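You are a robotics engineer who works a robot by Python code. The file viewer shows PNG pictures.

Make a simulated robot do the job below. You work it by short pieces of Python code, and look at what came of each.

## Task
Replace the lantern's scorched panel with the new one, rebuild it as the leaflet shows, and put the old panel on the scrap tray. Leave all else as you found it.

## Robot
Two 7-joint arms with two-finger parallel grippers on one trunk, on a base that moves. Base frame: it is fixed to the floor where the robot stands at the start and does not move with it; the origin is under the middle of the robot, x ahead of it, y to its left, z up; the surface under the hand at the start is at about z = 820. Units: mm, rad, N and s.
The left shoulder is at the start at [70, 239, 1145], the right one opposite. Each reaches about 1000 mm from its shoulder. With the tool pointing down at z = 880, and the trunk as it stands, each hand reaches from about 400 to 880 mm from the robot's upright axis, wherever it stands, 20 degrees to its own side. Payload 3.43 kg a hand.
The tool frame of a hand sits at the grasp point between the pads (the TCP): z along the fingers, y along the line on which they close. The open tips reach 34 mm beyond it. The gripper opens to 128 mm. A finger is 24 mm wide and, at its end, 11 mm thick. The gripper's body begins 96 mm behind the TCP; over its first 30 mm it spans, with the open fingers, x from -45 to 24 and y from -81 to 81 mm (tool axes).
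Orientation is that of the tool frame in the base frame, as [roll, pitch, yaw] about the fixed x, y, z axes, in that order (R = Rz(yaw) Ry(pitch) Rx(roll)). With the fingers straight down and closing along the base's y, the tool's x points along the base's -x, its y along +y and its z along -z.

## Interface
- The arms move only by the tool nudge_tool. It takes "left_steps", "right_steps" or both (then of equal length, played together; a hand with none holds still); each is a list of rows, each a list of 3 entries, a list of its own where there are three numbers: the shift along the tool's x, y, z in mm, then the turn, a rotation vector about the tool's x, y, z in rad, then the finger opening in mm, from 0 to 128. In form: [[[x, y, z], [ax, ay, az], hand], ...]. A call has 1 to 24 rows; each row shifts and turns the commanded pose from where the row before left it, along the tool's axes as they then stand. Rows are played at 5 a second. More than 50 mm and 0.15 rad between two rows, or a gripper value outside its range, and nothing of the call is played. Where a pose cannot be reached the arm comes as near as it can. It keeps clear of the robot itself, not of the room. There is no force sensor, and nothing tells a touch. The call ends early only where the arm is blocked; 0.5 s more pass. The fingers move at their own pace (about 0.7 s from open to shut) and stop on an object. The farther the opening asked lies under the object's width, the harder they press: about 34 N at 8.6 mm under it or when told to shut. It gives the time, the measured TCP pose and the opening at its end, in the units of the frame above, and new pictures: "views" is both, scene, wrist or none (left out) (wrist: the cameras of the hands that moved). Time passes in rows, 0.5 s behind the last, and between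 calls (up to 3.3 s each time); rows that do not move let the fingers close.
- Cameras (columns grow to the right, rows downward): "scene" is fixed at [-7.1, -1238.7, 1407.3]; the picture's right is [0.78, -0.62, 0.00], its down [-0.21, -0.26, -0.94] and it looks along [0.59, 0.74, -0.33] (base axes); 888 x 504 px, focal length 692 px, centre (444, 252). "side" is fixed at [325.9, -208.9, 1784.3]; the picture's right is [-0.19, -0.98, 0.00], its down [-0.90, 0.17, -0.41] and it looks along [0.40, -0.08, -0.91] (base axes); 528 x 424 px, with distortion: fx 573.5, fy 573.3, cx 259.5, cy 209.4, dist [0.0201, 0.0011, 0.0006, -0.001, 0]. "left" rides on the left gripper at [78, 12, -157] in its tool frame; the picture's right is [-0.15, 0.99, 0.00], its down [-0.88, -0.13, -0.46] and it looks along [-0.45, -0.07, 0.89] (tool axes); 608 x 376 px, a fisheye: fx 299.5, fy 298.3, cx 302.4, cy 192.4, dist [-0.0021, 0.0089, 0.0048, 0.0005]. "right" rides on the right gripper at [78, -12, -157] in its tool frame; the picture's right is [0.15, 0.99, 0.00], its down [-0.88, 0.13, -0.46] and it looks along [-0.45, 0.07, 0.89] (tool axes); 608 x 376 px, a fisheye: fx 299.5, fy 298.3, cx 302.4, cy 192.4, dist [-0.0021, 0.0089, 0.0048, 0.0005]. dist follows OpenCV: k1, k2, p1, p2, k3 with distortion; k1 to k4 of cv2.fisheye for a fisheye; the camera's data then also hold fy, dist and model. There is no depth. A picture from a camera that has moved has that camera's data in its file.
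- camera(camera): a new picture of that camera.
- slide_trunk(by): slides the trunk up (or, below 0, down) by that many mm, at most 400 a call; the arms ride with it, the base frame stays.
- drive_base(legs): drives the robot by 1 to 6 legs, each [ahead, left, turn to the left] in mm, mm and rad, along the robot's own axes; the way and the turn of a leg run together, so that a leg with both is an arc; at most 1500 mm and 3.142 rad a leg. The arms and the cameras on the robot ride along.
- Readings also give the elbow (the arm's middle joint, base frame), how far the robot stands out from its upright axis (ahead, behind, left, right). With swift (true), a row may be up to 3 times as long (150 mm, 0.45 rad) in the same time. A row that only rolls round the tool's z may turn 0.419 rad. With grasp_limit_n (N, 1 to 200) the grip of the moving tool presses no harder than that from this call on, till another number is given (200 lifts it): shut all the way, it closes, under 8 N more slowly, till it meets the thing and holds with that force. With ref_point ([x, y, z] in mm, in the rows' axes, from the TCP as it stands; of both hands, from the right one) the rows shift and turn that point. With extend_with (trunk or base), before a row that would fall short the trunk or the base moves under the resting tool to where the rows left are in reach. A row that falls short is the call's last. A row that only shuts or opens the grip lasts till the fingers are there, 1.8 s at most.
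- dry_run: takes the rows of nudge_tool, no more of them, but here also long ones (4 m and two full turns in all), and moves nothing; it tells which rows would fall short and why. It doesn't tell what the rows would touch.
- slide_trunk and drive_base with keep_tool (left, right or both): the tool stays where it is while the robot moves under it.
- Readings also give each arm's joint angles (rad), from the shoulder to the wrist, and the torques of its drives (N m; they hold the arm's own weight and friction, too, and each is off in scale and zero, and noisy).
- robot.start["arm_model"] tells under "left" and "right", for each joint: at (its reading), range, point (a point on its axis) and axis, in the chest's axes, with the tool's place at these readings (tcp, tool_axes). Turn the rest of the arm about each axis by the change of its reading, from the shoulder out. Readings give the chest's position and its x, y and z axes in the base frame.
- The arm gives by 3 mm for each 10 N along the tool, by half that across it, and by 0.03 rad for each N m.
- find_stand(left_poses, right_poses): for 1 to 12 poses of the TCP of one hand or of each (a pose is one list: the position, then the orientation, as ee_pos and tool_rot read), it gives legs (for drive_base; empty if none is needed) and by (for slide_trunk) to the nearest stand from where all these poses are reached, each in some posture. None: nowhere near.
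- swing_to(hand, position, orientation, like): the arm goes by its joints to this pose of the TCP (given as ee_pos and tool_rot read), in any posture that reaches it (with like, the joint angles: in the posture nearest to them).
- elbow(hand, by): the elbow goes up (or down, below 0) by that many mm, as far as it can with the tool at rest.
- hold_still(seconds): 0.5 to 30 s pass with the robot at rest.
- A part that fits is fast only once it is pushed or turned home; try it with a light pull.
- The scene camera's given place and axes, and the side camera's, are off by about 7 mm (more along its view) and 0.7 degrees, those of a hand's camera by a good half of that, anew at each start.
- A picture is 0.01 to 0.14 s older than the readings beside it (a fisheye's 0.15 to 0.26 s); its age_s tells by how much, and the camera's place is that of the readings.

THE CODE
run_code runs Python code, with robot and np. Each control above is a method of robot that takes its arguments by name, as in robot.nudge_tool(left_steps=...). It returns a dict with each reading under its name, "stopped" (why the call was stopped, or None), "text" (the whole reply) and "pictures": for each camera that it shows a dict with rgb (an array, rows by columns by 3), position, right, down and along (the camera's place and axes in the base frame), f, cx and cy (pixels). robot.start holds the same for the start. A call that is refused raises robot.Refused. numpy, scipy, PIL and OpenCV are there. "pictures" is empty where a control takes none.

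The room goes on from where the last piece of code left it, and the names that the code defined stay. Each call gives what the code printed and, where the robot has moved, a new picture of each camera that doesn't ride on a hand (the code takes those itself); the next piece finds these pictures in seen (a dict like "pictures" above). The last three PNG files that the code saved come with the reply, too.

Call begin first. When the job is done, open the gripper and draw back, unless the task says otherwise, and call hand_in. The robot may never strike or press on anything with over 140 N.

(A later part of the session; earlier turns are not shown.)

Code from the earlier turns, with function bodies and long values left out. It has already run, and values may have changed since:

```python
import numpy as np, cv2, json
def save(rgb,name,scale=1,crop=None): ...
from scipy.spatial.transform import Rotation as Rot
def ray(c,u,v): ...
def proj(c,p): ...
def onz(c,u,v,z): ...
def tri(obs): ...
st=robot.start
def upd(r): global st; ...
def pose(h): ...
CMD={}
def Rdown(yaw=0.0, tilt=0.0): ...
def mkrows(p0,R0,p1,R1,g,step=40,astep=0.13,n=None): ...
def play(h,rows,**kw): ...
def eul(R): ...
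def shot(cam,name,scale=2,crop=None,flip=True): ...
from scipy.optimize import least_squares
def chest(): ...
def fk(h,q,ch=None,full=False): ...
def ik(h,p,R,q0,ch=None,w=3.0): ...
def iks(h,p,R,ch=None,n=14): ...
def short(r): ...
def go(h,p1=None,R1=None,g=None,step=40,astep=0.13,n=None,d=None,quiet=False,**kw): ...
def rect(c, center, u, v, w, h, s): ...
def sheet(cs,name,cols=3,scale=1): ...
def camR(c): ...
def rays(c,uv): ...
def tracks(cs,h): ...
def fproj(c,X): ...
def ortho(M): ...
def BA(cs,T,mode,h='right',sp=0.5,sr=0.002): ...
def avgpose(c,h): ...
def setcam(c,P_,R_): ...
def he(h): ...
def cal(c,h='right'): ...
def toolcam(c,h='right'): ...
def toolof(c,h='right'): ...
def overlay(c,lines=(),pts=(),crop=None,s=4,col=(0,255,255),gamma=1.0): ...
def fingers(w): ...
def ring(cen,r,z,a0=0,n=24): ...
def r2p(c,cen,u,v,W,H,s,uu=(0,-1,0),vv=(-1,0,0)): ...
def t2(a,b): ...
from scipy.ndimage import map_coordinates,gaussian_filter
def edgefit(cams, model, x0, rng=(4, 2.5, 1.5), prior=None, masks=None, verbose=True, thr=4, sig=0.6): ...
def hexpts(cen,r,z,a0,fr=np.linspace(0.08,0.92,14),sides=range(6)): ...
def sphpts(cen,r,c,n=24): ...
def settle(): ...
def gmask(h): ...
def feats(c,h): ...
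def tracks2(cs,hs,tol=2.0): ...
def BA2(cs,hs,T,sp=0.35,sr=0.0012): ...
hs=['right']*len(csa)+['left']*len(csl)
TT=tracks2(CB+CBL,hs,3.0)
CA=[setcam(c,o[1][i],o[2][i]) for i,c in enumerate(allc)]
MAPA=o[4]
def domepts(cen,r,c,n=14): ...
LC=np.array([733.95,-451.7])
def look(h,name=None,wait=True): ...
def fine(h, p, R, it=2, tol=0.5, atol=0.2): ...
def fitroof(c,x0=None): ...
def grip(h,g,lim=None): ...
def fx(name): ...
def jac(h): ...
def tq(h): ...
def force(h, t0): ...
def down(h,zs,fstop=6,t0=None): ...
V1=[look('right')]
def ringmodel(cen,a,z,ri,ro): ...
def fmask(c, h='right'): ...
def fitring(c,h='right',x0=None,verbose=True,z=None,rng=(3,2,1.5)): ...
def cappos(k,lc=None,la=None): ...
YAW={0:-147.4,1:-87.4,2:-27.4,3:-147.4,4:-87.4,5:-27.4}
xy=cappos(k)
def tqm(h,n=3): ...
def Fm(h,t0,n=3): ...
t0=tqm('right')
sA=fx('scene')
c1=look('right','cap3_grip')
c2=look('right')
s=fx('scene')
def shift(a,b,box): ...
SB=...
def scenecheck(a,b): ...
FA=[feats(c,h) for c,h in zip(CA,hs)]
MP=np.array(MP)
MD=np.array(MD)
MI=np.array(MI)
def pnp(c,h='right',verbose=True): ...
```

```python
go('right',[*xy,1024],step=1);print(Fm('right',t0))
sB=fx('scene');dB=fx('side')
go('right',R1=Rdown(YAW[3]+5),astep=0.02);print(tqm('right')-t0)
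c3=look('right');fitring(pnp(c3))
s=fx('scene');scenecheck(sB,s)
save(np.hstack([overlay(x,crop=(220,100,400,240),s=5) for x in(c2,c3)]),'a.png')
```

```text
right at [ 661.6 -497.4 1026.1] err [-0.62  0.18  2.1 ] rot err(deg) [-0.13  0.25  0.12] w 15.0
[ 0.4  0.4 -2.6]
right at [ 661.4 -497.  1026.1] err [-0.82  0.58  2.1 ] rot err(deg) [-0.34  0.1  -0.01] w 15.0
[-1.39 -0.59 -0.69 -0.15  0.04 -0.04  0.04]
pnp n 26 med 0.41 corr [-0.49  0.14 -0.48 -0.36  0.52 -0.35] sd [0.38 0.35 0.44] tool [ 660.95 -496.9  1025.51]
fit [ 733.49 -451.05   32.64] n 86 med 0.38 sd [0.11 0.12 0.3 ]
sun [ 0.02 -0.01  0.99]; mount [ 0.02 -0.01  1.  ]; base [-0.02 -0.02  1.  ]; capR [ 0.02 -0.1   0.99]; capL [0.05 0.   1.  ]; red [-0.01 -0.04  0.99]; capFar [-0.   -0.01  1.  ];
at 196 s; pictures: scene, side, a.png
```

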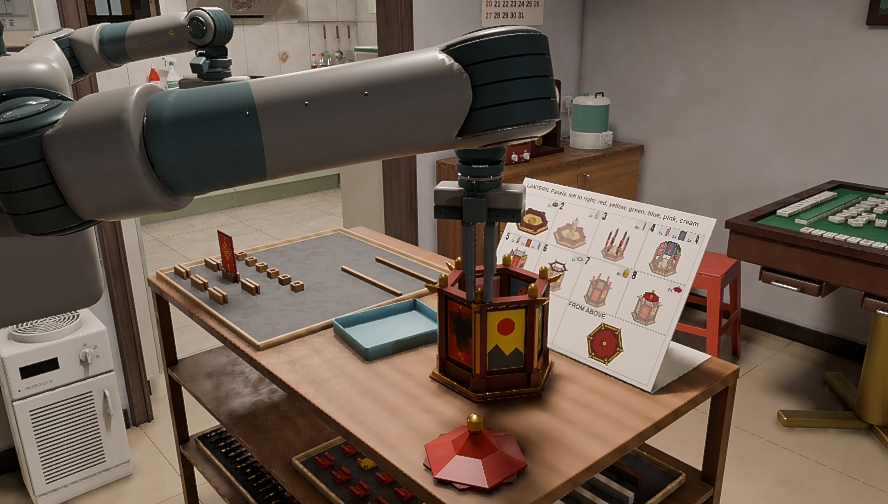

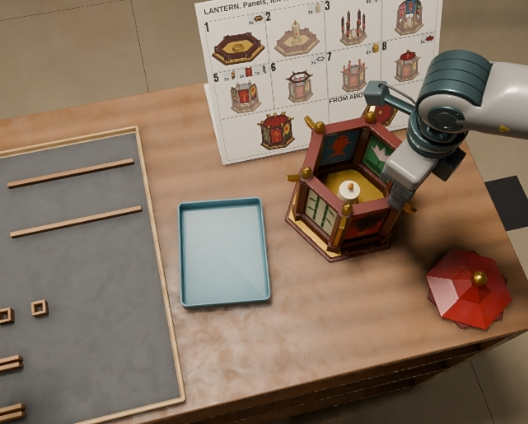

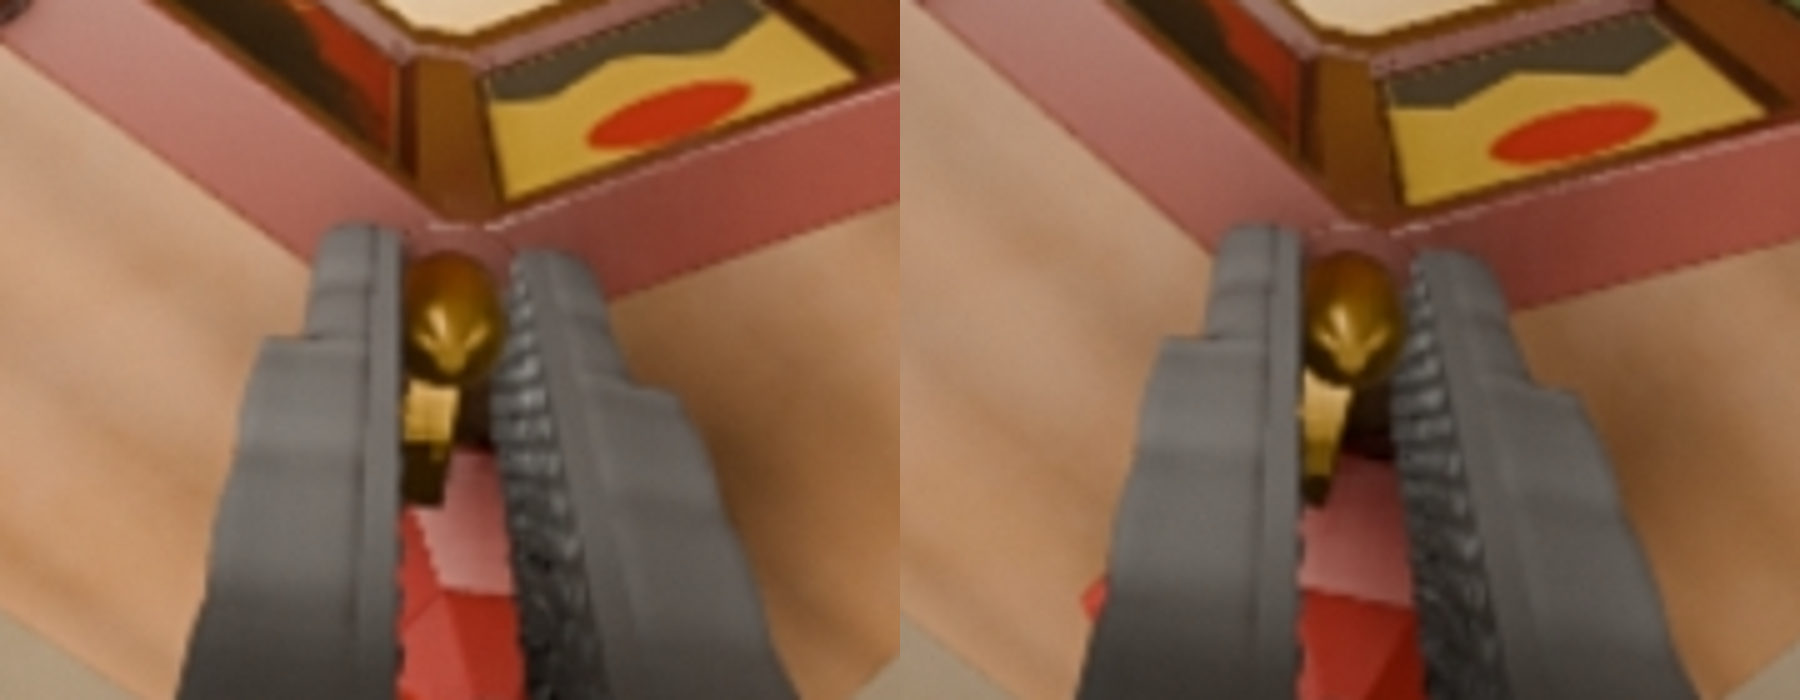

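```python
go('right',[*xy,1027],Rdown(YAW[3]+50),n=12);print(Fm('right',t0))
c4=look('right');fitring(pnp(c4))
s=fx('scene');scenecheck(sB,s)
save(overlay(c4,crop=(220,100,400,240),s=5),'a.png')
save(np.hstack([overlay(x,crop=(415,245,575,410),s=5,gamma=0.7) for x in(sB,s)]),'b.png')
```

```text
right at [ 661.  -497.3 1026.3] err [-1.22  0.28 -0.7 ] rot err(deg) [-0.13 -0.08 -0.04] w 14.6
[0.1 1.  2.1]
pnp n 159 med 0.28 corr [ 0.02 -0.42 -0.58  0.05  0.6  -0.02] sd [0.17 0.27 0.31] tool [ 661.39 -497.39 1025.96]
fit [ 734.03 -451.12   32.28] n 117 med 0.28 sd [0.09 0.09 0.25]
sun [ 0.35 -0.2   0.98]; mount [ 0.19 -0.21  1.  ]; base [-0.11  0.01  1.  ]; capR [-0.03 -0.28  0.99]; capL [-0.06 -0.12  0.99]; red [-0.2  -0.18  0.98]; capFar [-0.04 -0.06  1.  ];
at 201 s; pictures: scene, side, a.png, b.png
```

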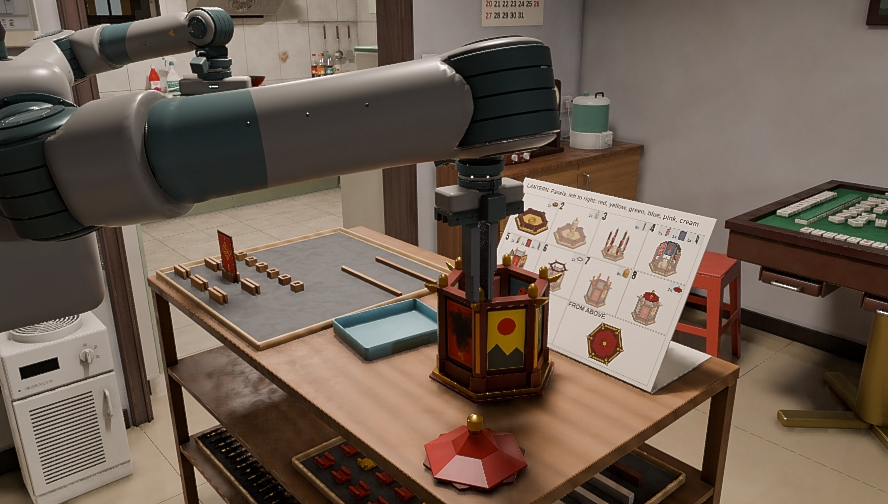

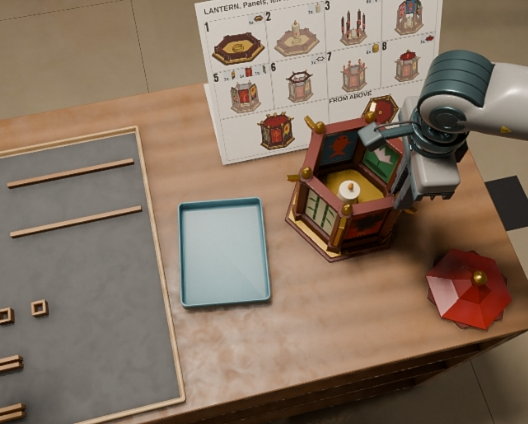

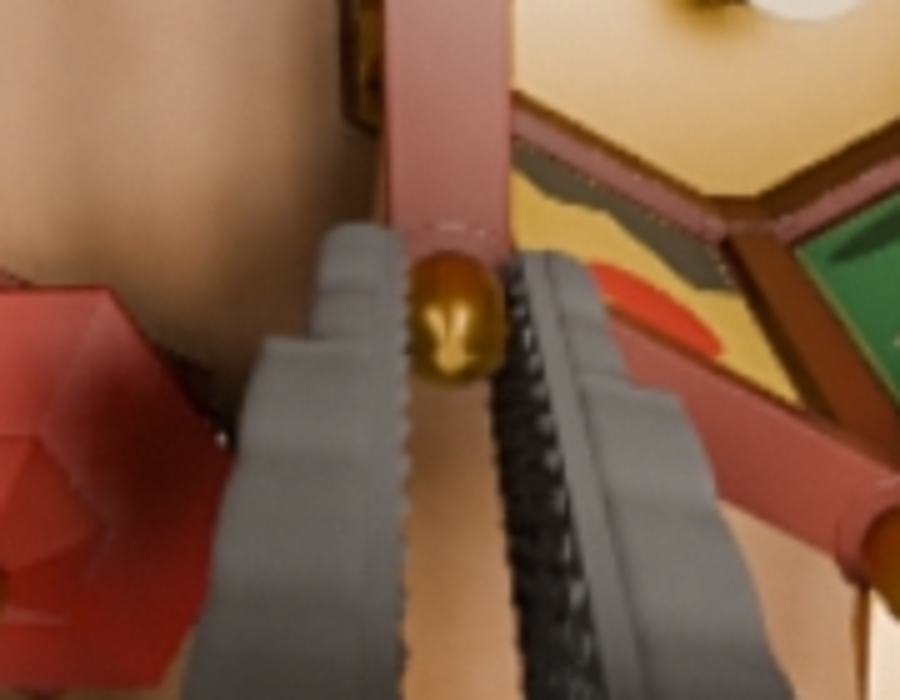

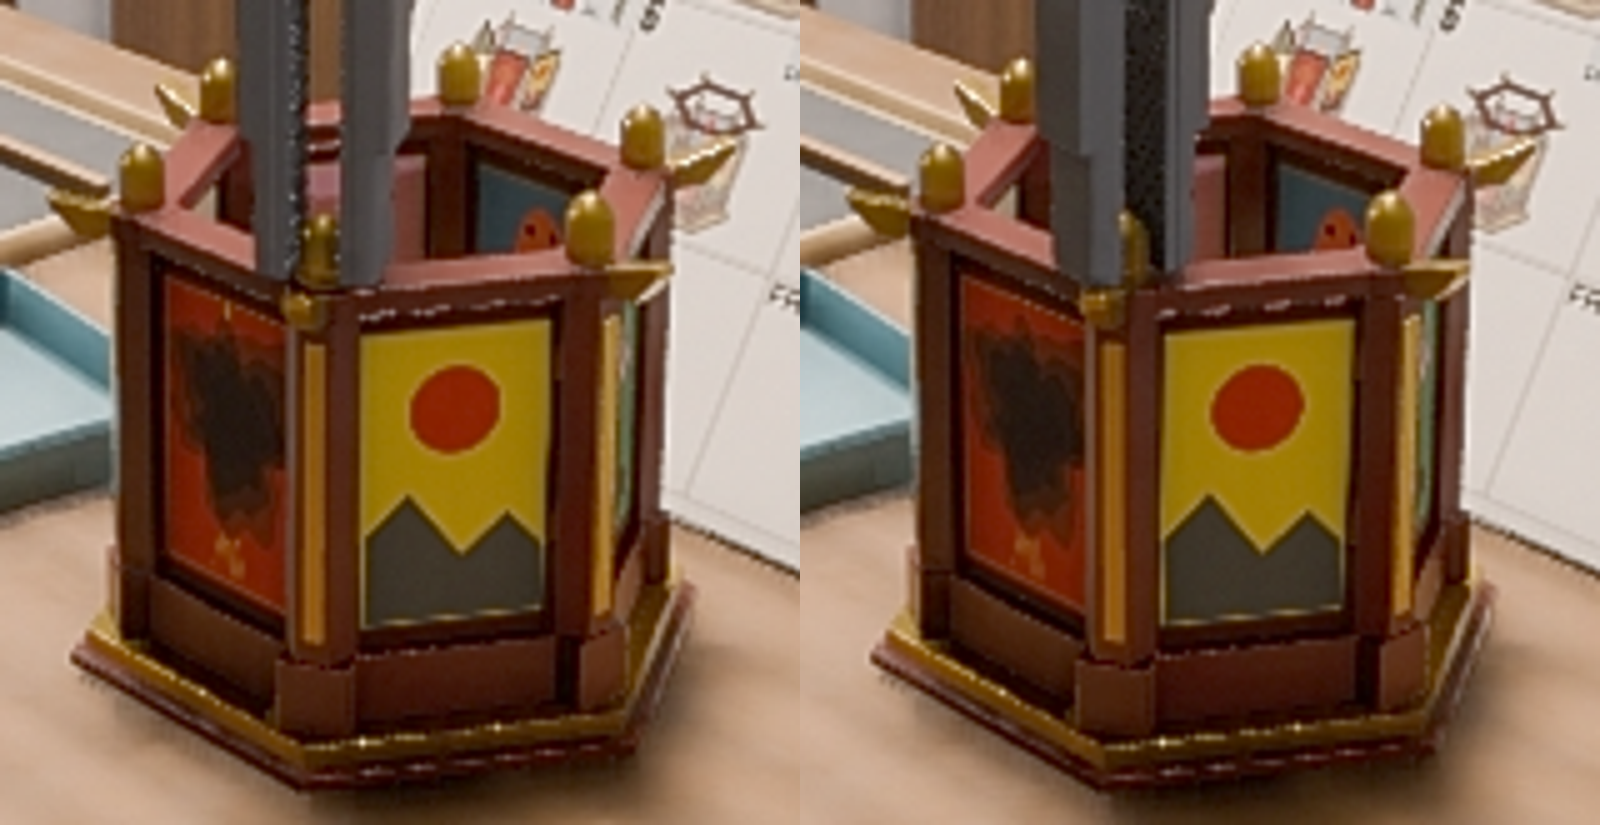

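```python
go('right',[*xy,1030],Rdown(YAW[3]),n=16);print(Fm('right',t0))
c4=look('right');fitring(pnp(c4))
s=fx('scene');scenecheck(sB,s)
save(np.hstack([overlay(x,crop=(220,100,400,240),s=5) for x in(c2,c4)]),'a.png')
save(np.hstack([overlay(x,crop=(415,245,575,410),s=5,gamma=0.7) for x in(sB,s)]),'b.png')
```

```text
right at [ 661.9 -496.1 1028.9] err [-0.32  1.48 -1.1 ] rot err(deg) [-0.39  0.23  0.12] w 14.7
[ 0.7  0.7 -0.4]
pnp n 32 med 0.49 corr [-0.25 -0.48  0.24 -1.11  0.09  0.6 ] sd [0.32 0.3  0.37] tool [ 661.73 -497.02 1030.35]
fit [ 734.05 -451.39   32.4 ] n 88 med 0.32 sd [0.11 0.12 0.31]
sun [0.1  0.07 0.99]; mount [0.07 0.05 1.  ]; base [-0.07  0.    1.  ]; capR [-0.   -0.01  1.  ]; capL [-0.01  0.01  1.  ]; red [ 0.14 -0.04  0.98]; capFar [ 0.03 -0.02  1.  ];
at 207 s; pictures: scene, side, a.png, b.png
```

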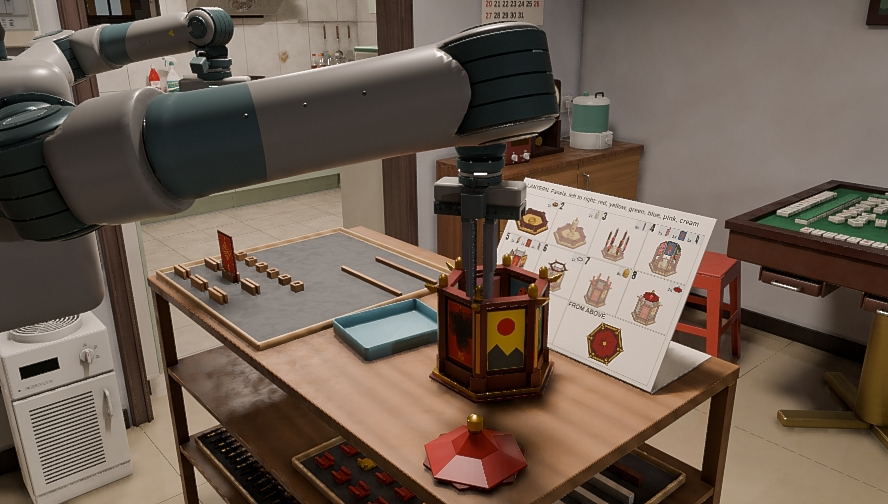

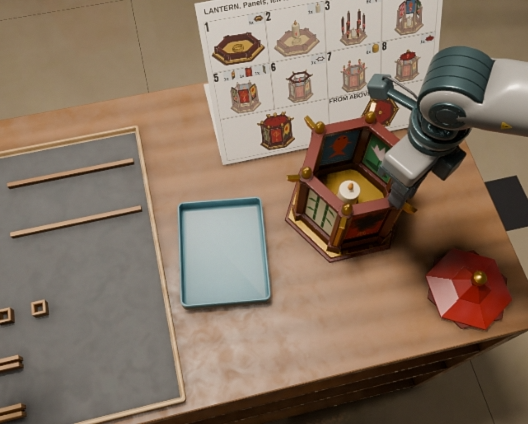

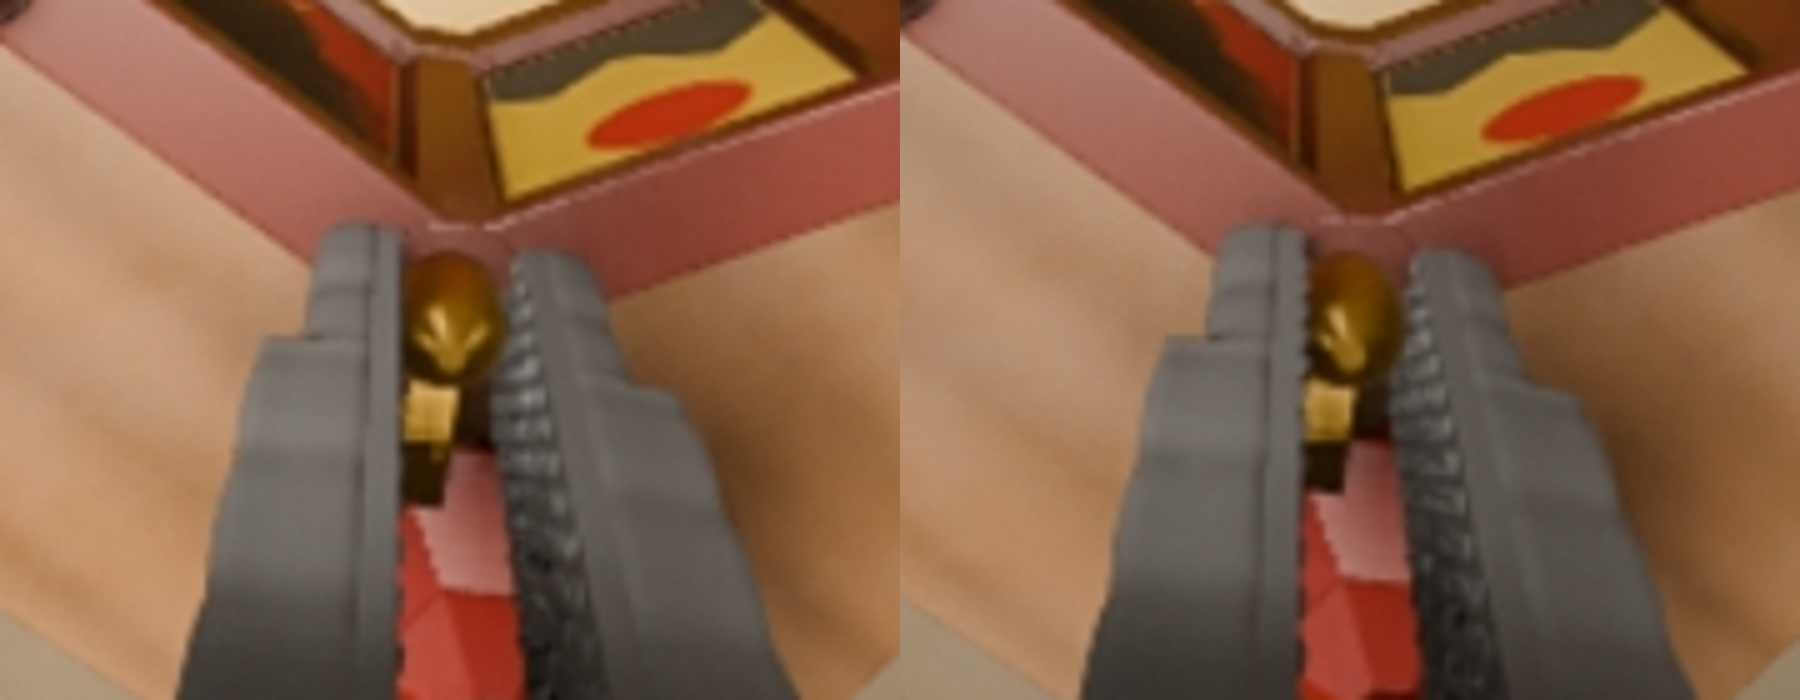

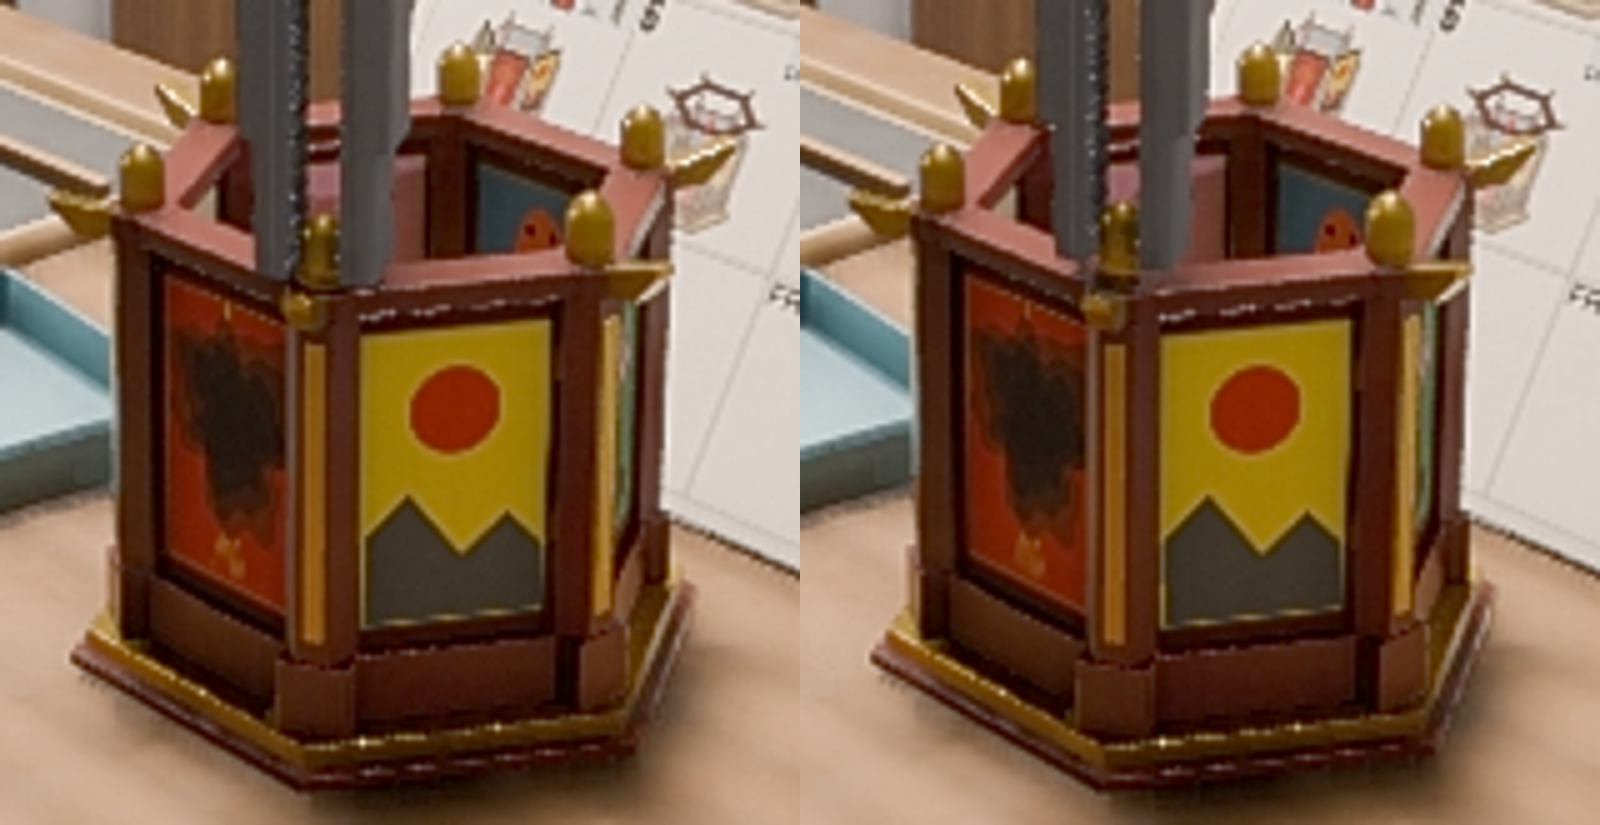

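```python
for z,y in((1034,50),(1038,0),(1043,50),(1048,0)):
    go('right',[*xy,z],Rdown(YAW[3]+y),n=14);s=fx('scene');scenecheck(sB,s)
    if shift(sB,s,SB['sun'])[1]<-1: break
c4=look('right');fitring(pnp(c4))
save(overlay(c4,crop=(220,100,400,240),s=5),'a.png')
save(np.hstack([overlay(x,crop=(440,255,520,335),s=10,gamma=0.7) for x in(sB,s)]),'b.png')
```

```text
right at [ 661.5 -498.3 1034.4] err [-0.72 -0.72  0.4 ] rot err(deg) [-0.14  0.23 -0.09] w 14.7
sun [0.12 0.09 0.99]; mount [0.07 0.06 1.  ]; base [-0.1  -0.02  1.  ]; capR [0.04 0.01 1.  ]; capL [-0.02  0.01  1.  ]; red [ 0.16 -0.    0.98]; capFar [ 0.02 -0.04  1.  ]; 
right at [ 662.9 -496.8 1039.4] err [0.68 0.78 1.4 ] rot err(deg) [-0.21  0.27  0.12] w 14.7
sun [0.09 0.08 0.99]; mount [0.08 0.04 1.  ]; base [-0.04  0.    1.  ]; capR [0.03 0.01 1.  ]; capL [-0.01  0.04  1.  ]; red [0.22 0.05 0.98]; capFar [ 0.02 -0.03  1.  ]; 
right at [ 661.4 -498.7 1044.7] err [-0.82 -1.12  1.7 ] rot err(deg) [-0.02 -0.15 -0.09] w 14.7
sun [0.12 0.08 0.99]; mount [0.08 0.06 1.  ]; base [-0.09 -0.05  1.  ]; capR [0.04 0.   1.  ]; capL [-0.    0.05  1.  ]; red [0.18 0.02 0.98]; capFar [ 0.02 -0.04  1.  ]; 
right at [ 661.2 -497.2 1049.7] err [-1.02  0.38  1.7 ] rot err(deg) [-0.09  0.21 -0.11] w 14.7
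sun [0.1  0.1  0.99]; mount [0.09 0.03 1.  ]; base [-0.05 -0.01  1.  ]; capR [0.02 0.01 1.  ]; capL [-0.01  0.03  1.  ]; red [0.2  0.05 0.98]; capFar [ 0.03 -0.01  1.  ]; 
pnp n 38 med 0.29 corr [-0.2   0.3  -0.79 -0.24  0.82  1.  ] sd [0.32 0.3  0.37] tool [ 661.37 -497.99 1049.61]
fit [ 734.23 -451.75   32.5 ] n 88 med 0.34 sd [0.13 0.13 0.34]
at 221 s; pictures: scene, side, a.png, b.png
```

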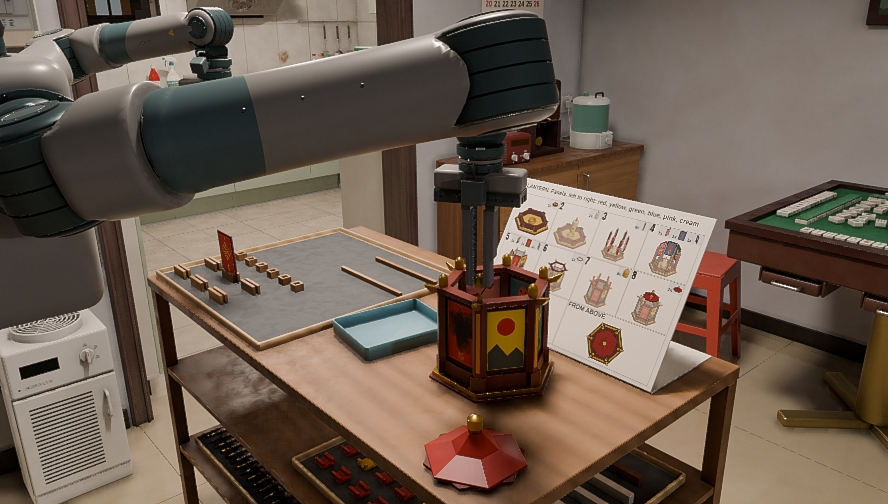

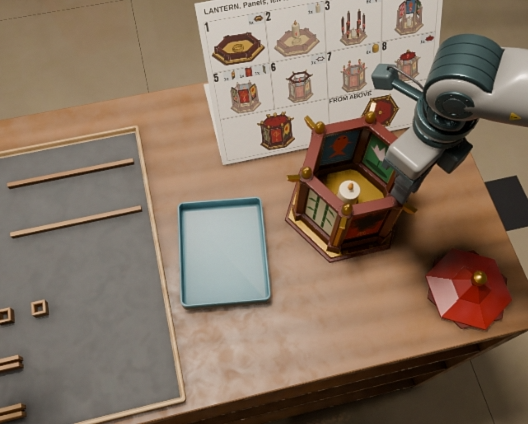

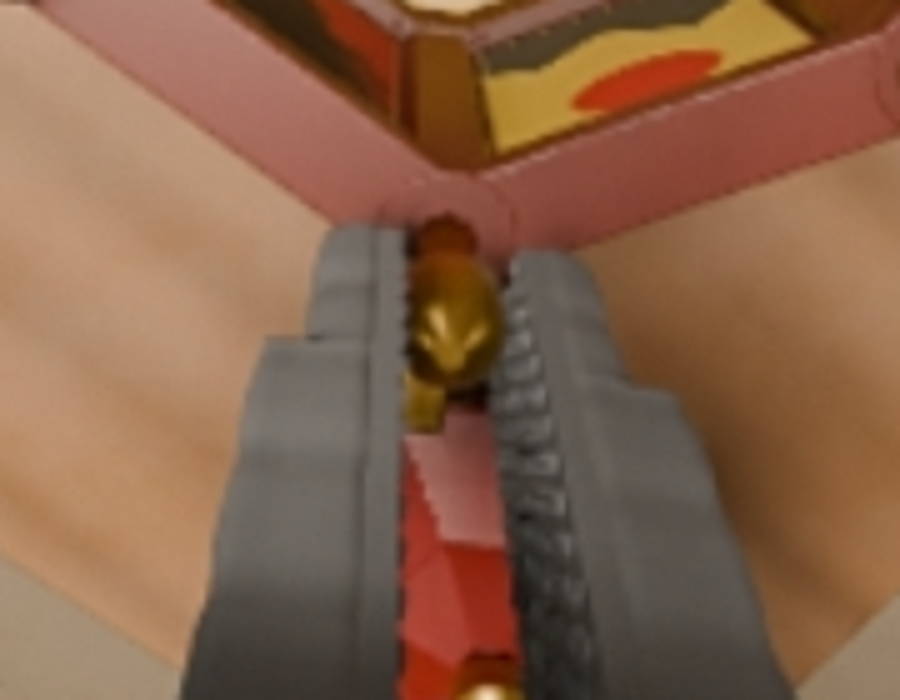

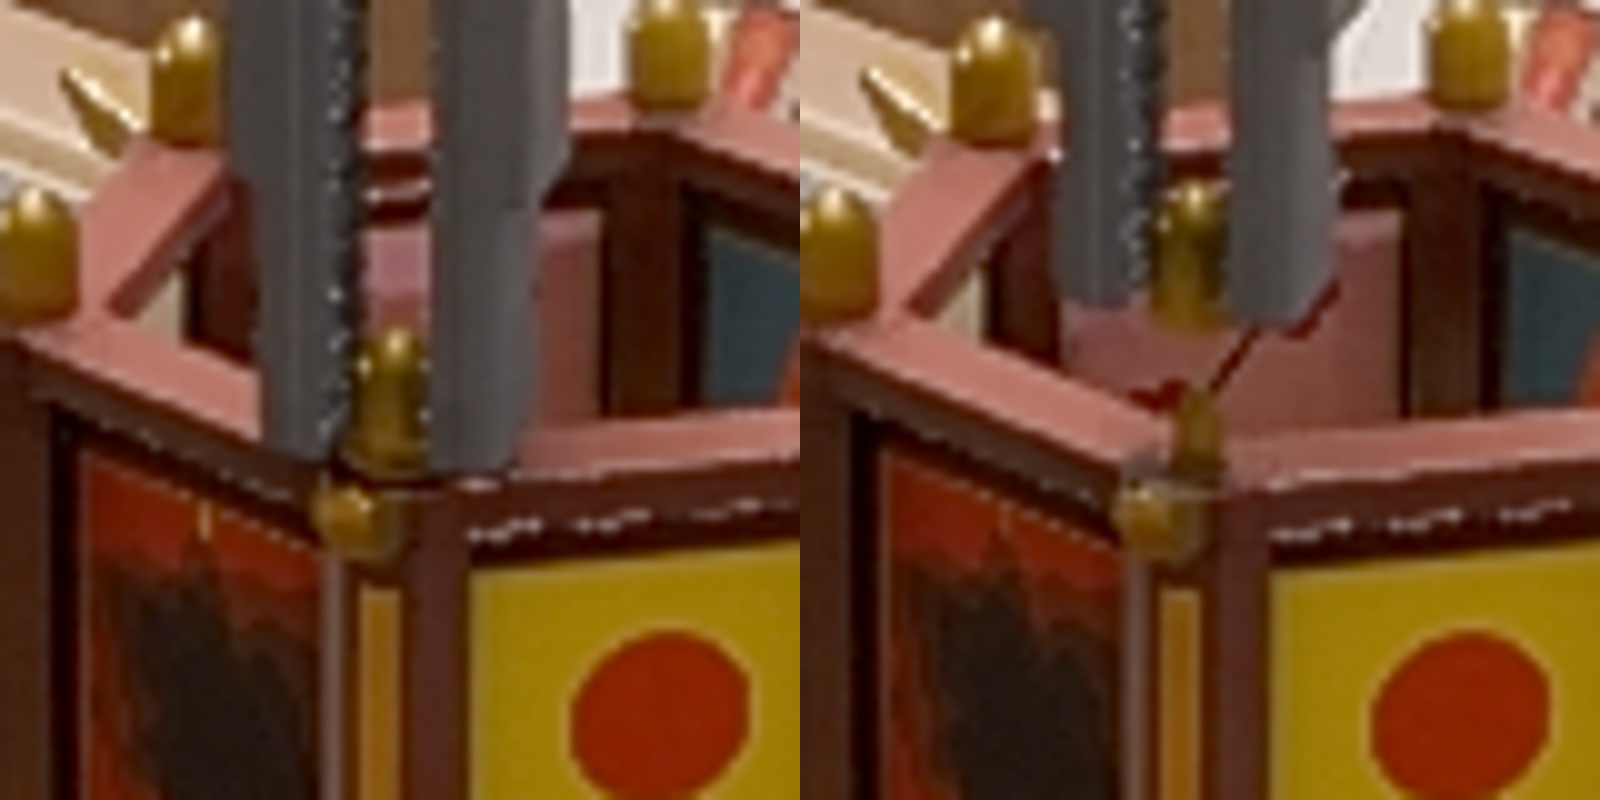

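```python
SPOT={3:(500,-470),4:(500,-410),5:(500,-350),2:(548,-440),1:(548,-380),0:(548,-320)}
def capmodel(x,c,r=7.6,hc=12.7):
    # x: bottom centre; upright cylinder with a dome
    b=np.array(x[:3]);D=domepts(b+[0,0,hc],r,c,12)
    d=b-c['position'];a=np.cross(d,[0,0,1.]);a/=np.linalg.norm(a);f=np.cross([0,0,1.],a)
    t=np.linspace(0.15,np.pi-0.15,10)
    B=b+r*(np.outer(np.cos(t),a)-np.outer(np.sin(t),f));Bt=-np.outer(np.sin(t),a)-np.outer(np.cos(t),f)
    Sd=np.array([b+s*r*a+[0,0,z] for s in(1,-1) for z in(3,7,11)])
    return np.vstack([D[0],B,Sd]),np.vstack([D[1],Bt,np.tile([0,0,1.],(6,1))])
CAPT={}
def putcap(k,zg=1025.0):
    p=CMD['right'][0].copy();p[2]=1075;go('right',p,quiet=True,step=15)
    go('right',[*SPOT[k],1075],Rdown(0),quiet=True,astep=0.14)
    zt=zg-986+820
    go('right',[*SPOT[k],zt+12],quiet=True,step=30)
    c=look('right');CMD['right']=(np.r_[CMD['right'][0][:2],toolof(c)[0][2]],CMD['right'][1])
    go('right',[*SPOT[k],zt+4],quiet=True,step=3)
    t0=tqm('right',2)
    for z in np.arange(zt+1,zt-4.1,-1.25):
        go('right',[*SPOT[k],z],quiet=True,step=1.5);F=Fm('right',t0,2);print('  z',z,pose('right')[0][2],F)
        if F[2]<-2.5: break
    c1=look('right')
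    grip('right',34)
    c2=look('right');print('  cap moved at release (px)',shift(c1,c2,(303,150,318,176)))
    go('right',d=[0,0,30],quiet=True,step=10)
    c3=pnp(look('right'),verbose=False)
    CAPT[k]=edgefit([c3],lambda x,c:capmodel([x[0],x[1],820],c),toolof(c2)[0][:2],rng=(3,2,1.5),masks=fmask(c3))
    return [overlay(x,crop=(250,90,370,210),s=4) for x in(c1,c2)]+[overlay(c3,pts=capmodel([*CAPT[k],820],c3)[0][::3],crop=(250,90,370,210),s=4)]
sheet(putcap(3),'a.png')
```

```text
z 860.0 859.8 [-0.7  0.5  0.2]
  z 858.75 858.4 [-0.1  0.2 -0.3]
  z 857.5 858.3 [-0.6  1.1 -3.7]
grip right 33.3 [ 498.5 -469.8  856.2]
  cap moved at release (px) [0.54 1.37 0.85]
fit [ 497.49 -470.87] n 27 med 0.29 sd [0.26 0.15]
at 240 s; pictures: scene, side, a.png
```

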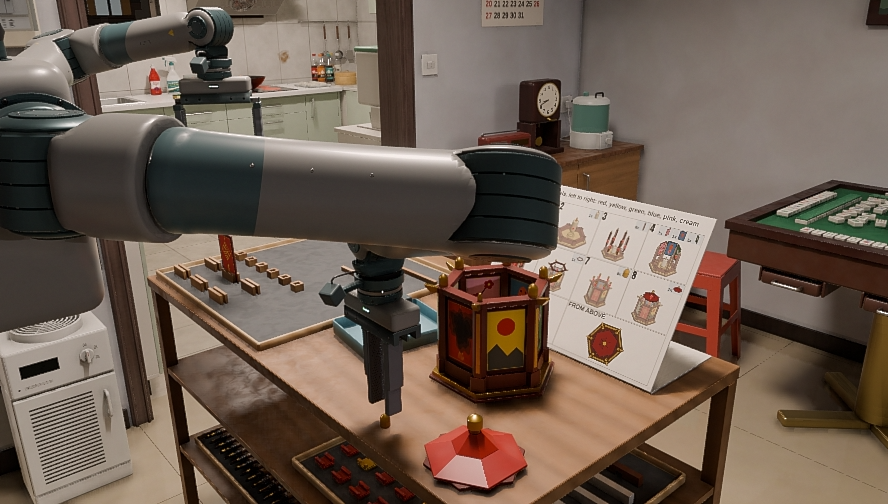

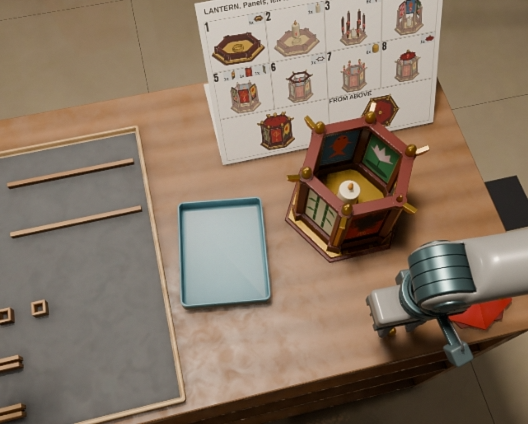

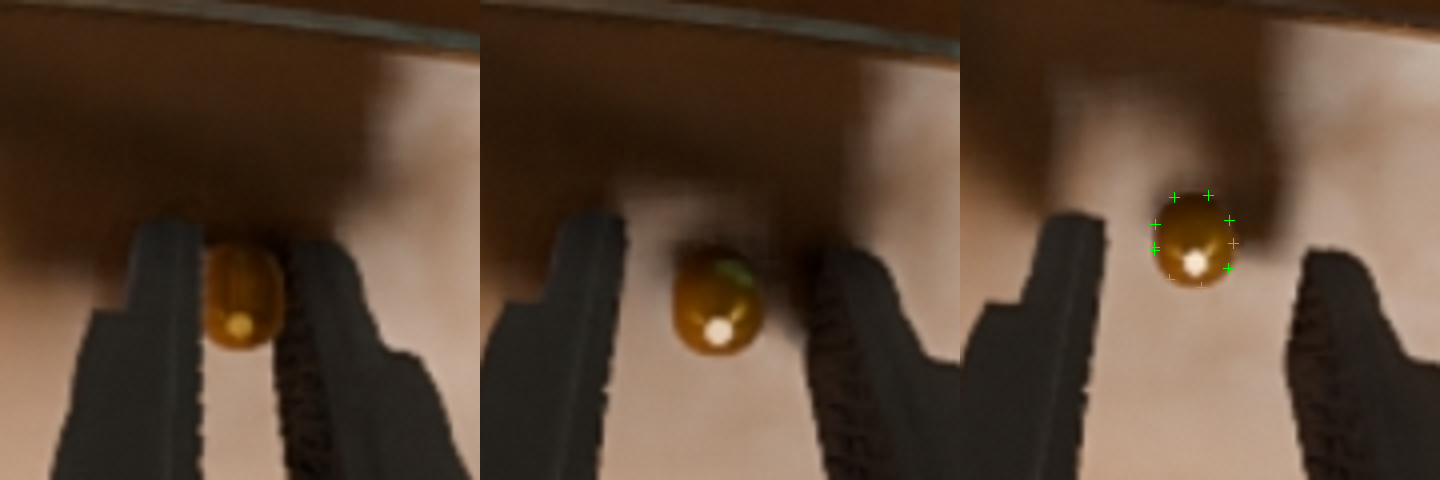

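```python
SB={'sun':(490,312,525,342),'base':(432,378,545,402),'red':(448,310,472,362),'hookR':(534,296,552,307),'hookL':(422,281,439,294),'hookFar':(546,271,564,284),'hookFL':(444,259,454,271)}
def sc(a,b):
    o={n:shift(a,b,bx) for n,bx in SB.items()}
    print('   scene',{n:(None if v is None else v[:2].round(1).tolist()) for n,v in o.items()});return o
SREF=fx('scene')
def setcmd(h,c,keepR=True):
    p,R=toolof(c,h);CMD[h]=(p,CMD[h][1] if keepR else R)
ZG={}
def takecap(k):
    h='right';xy=cappos(k);y0=YAW[k];tw=50 if y0<-60 else -50
    p=CMD[h][0].copy();p[2]=max(p[2],1075);go(h,p,quiet=True,step=35)
    go(h,[*xy,1075],Rdown(y0),g=34,quiet=True,astep=0.14)
    go(h,[*xy,1044],quiet=True,step=15)
    c=pnp(look(h),verbose=False);x=fitring(c);setcmd(h,c)
    xy=(xy+cappos(k,x[:2],x[2]))/2
    go(h,[*xy,1024.5],quiet=True,step=7)
    c=pnp(look(h),verbose=False);print('  at cap',toolof(c)[0]-[*xy,1024.5]);ZG[k]=toolof(c)[0][2]
    t0=tqm(h,2);grip(h,0,25);c1=look(h)
    if not 13<st['right_gripper_width']<17: raise RuntimeError('grip')
    go(h,[*xy,1026.5],Rdown(y0+tw),n=14,quiet=True)
    go(h,[*xy,1030],Rdown(y0),n=16,quiet=True);c2=look(h)
    a=shift(c1,c2,(296,135,326,149));print('  cap in hand',shift(c1,c2,(303,152,318,176)),'ring in hand',a,'F',Fm(h,t0,2),'z',toolof(c2)[0][2])
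    o=sc(SREF,fx('scene'))
    ims=[overlay(x,crop=(250,90,370,210),s=4) for x in(c1,c2)]
    return xy,y0,tw,ims,o
def finishcap(k,xy,y0,tw):
    h='right'
    go(h,[*xy,1035],Rdown(y0+tw),n=12,quiet=True)
    go(h,[*xy,1041],Rdown(y0),n=12,quiet=True)
    go(h,[*xy,1050],n=4,quiet=True)
    o=sc(SREF,fx('scene'));return [overlay(look(h),crop=(250,90,370,210),s=4)]
xy,y0,tw,ims,o=takecap(4)
sheet(ims,'a.png',2)
```

```text
fit [ 734.05 -451.31   32.69] n 87 med 0.23 sd [0.08 0.11 0.25]
  at cap [ 0.78  0.02 -0.23]
grip right 15.4 [ 738.5 -535.2 1024.7]
  cap in hand [-0.05 -0.57  0.99] ring in hand [ 0.19 -2.28  0.97] F [ 0.4  0.5 -0.5] z 1029.271695883635
   scene {'sun': [0.5, -0.1], 'base': [-0.0, -0.0], 'red': [-0.1, -0.1], 'hookR': [-0.0, -0.1], 'hookL': [0.0, -0.0], 'hookFar': [-0.2, 0.1], 'hookFL': [-0.0, -0.0]}
at 260 s; pictures: scene, side, a.png
```

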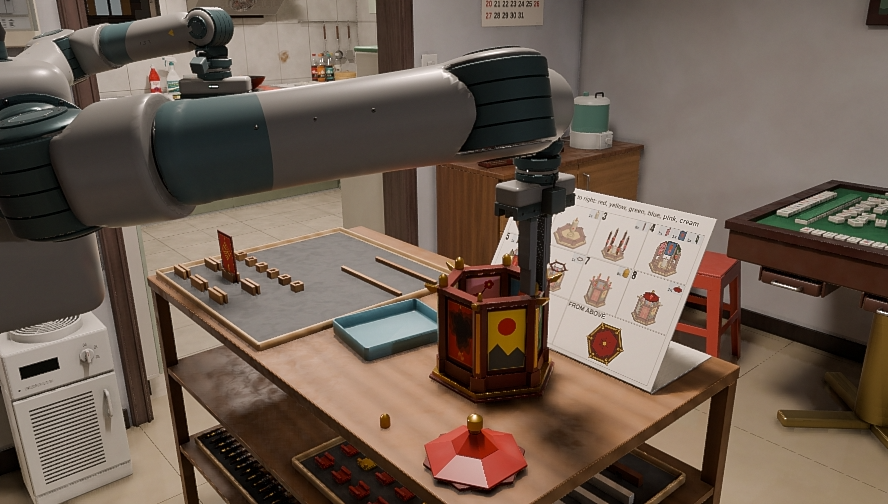

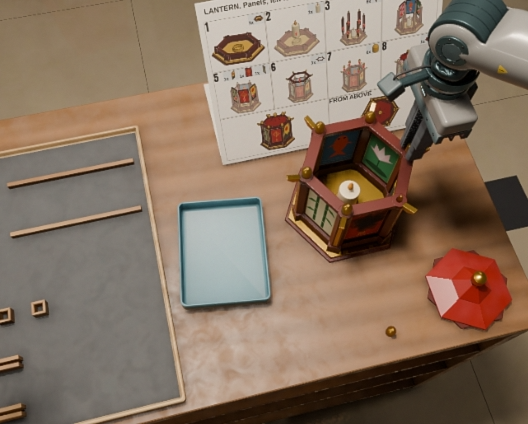

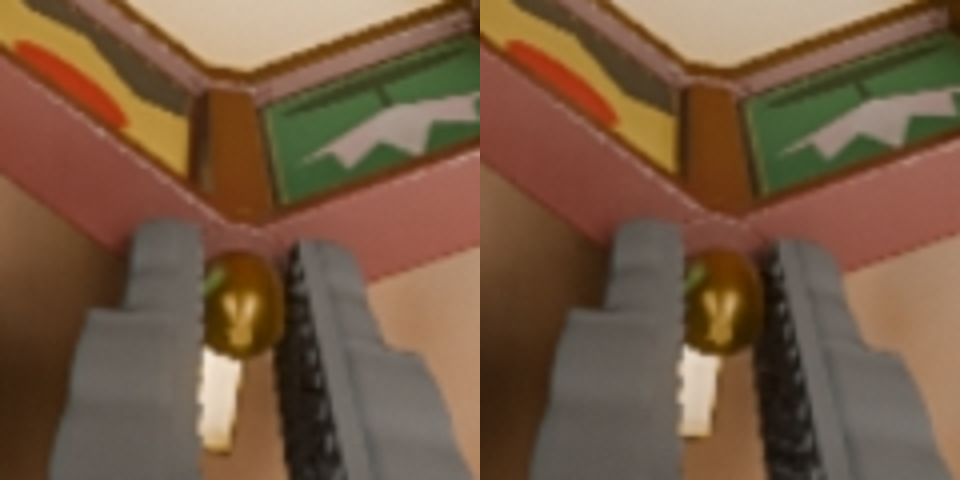

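```python
ims=finishcap(4,xy,y0,tw)+putcap(4)
xy,y0,tw,im2,o=takecap(5)
sheet(ims+im2,'a.png',3)
```

```text
scene {'sun': [0.4, -0.2], 'base': [-0.1, -0.1], 'red': [-0.1, -0.1], 'hookR': [-0.1, -0.1], 'hookL': [0.0, 0.0], 'hookFar': [-0.1, 0.1], 'hookFL': [-0.0, -0.0]}
  z 860.0 860.9 [ 0.  -0.7 -0.3]
  z 858.75 859.9 [-0.1 -0.1 -0.3]
  z 857.5 858.7 [-0.2 -0.1 -0.5]
  z 856.25 858.6 [-0.7  0.5 -2.2]
  z 855.0 858.6 [ 0.4 -0.7 -4. ]
grip right 33.9 [ 499.8 -409.7  856.1]
  cap moved at release (px) [0.02 1.62 0.84]
fit [ 499.81 -408.47] n 27 med 0.27 sd [0.18 0.18]
fit [ 734.09 -451.39   32.68] n 86 med 0.29 sd [0.11 0.09 0.27]
  at cap [ 0.54  0.5  -0.12]
grip right 15.1 [ 810.6 -490.4 1025.4]
  cap in hand [-0.27 -0.23  0.96] ring in hand [ 0.32 -0.54  0.97] F [0.2 0.5 3. ] z 1028.644048369119
   scene {'sun': [0.3, -0.2], 'base': [0.1, -0.0], 'red': [-0.1, -0.0], 'hookR': [-0.1, -2.4], 'hookL': [-0.3, 0.1], 'hookFar': [5.6, -6.7], 'hookFL': [-0.7, -0.1]}
at 307 s; pictures: scene, side, a.png
```

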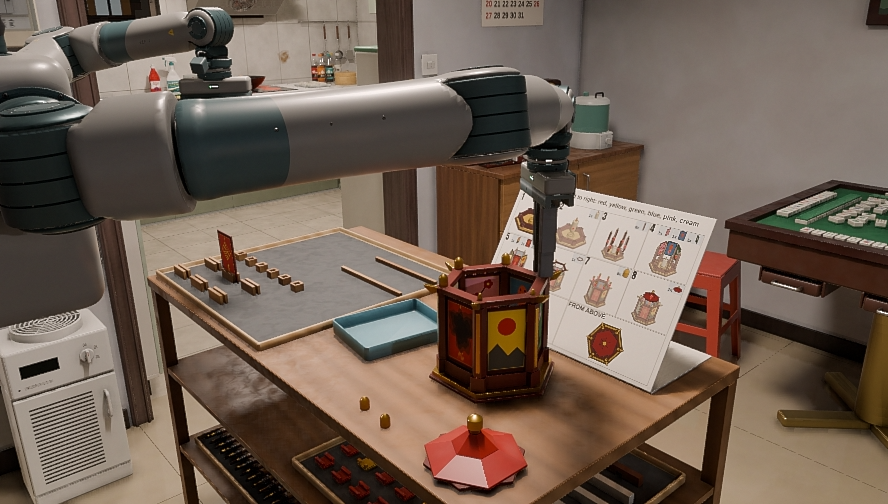

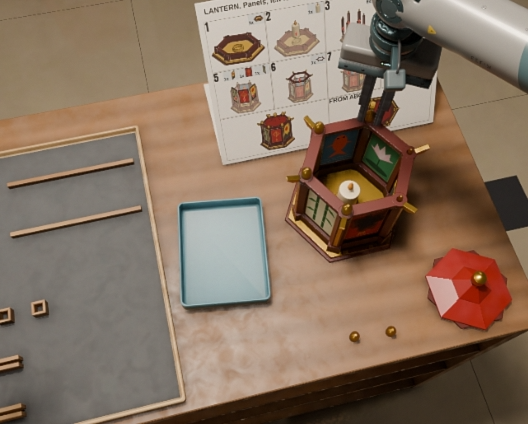

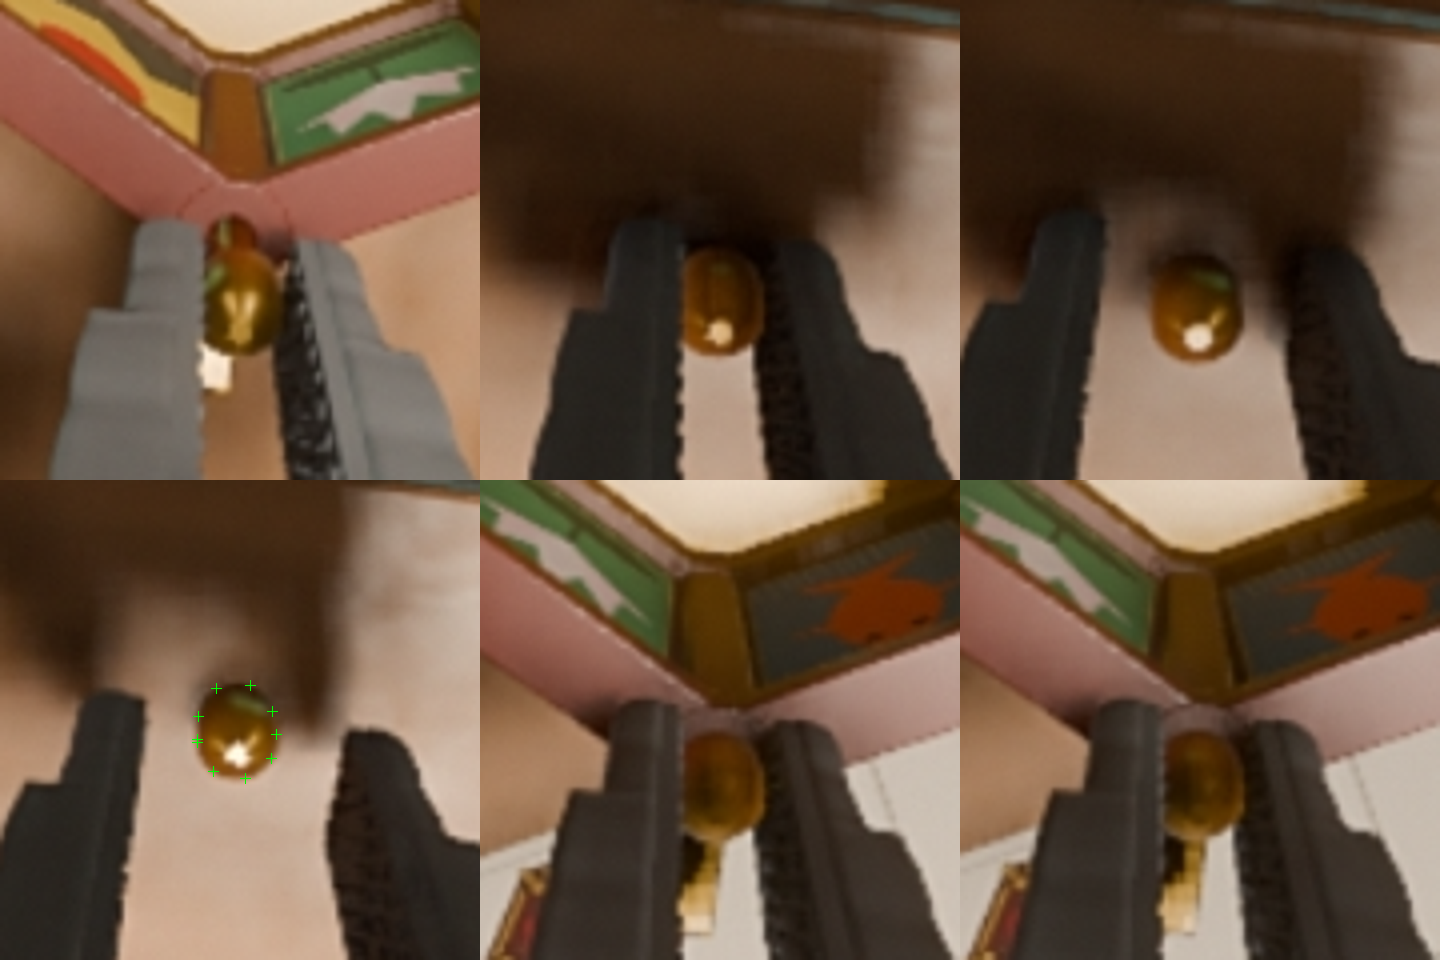

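```python
h='right'
go(h,[*xy,1027.5],Rdown(y0),n=3)
cA=look(h);sc(SREF,fx('scene'))
for y in(y0-60,y0,y0+45,y0):
    go(h,R1=Rdown(y),n=10);sc(SREF,fx('scene'))
    if y==y0:
        c2=look(h);print(shift(cA,c2,(303,152,318,176)),shift(cA,c2,(296,135,326,149)))
save(np.hstack([overlay(x,crop=(415,245,575,410),s=5,gamma=0.7) for x in(SREF,fx('scene'))]),'b.png')
```

```text
right at [ 808.3 -490.3 1027.5] err [-1.34  0.38  0.  ] rot err(deg) [-0.36  0.25 -0.02] w 14.6
   scene {'sun': [0.4, -0.1], 'base': [0.1, -0.0], 'red': [-0.1, -0.0], 'hookR': [-0.1, -0.6], 'hookL': [-0.1, 0.0], 'hookFar': [0.2, -1.4], 'hookFL': [-0.1, 0.2]}
right at [ 809.5 -489.6 1025.8] err [-0.14  1.08 -1.7 ] rot err(deg) [-0.13  0.43 -0.3 ] w 15.1
   scene {'sun': [0.4, -0.1], 'base': [0.1, -0.0], 'red': [-0.1, -0.1], 'hookR': [-0.1, -0.3], 'hookL': [-0.1, 0.0], 'hookFar': [-1.2, -0.1], 'hookFL': [-0.3, 0.1]}
right at [ 808.7 -489.8 1025.8] err [-0.94  0.88 -1.7 ] rot err(deg) [-0.28  0.28 -0.36] w 15.0
   scene {'sun': [0.4, -0.1], 'base': [0.0, -0.0], 'red': [-0.1, -0.1], 'hookR': [-0.1, -0.3], 'hookL': [-0.1, 0.0], 'hookFar': [0.2, -0.9], 'hookFL': [-0.2, 0.1]}
[-0.25 -0.1   0.98] [0.25 0.43 0.99]
right at [ 809.  -490.4 1026. ] err [-0.64  0.28 -1.5 ] rot err(deg) [-0.27 -0.03  0.08] w 15.0
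   scene {'sun': [0.4, -0.1], 'base': [0.0, -0.0], 'red': [-0.1, -0.0], 'hookR': [-0.0, -0.3], 'hookL': [-0.1, 0.0], 'hookFar': [0.8, -0.2], 'hookFL': [-0.2, 0.1]}
right at [ 809.6 -489.8 1026. ] err [-0.04  0.88 -1.5 ] rot err(deg) [-0.26  0.33 -0.36] w 15.0
   scene {'sun': [0.4, -0.1], 'base': [0.1, -0.0], 'red': [-0.1, -0.1], 'hookR': [0.0, -0.2], 'hookL': [0.0, -0.0], 'hookFar': [0.3, -0.7], 'hookFL': [-0.0, -0.0]}
[-0.15 -0.38  0.95] [-0.58  0.01  0.98]
at 320 s; pictures: scene, side, b.png
```

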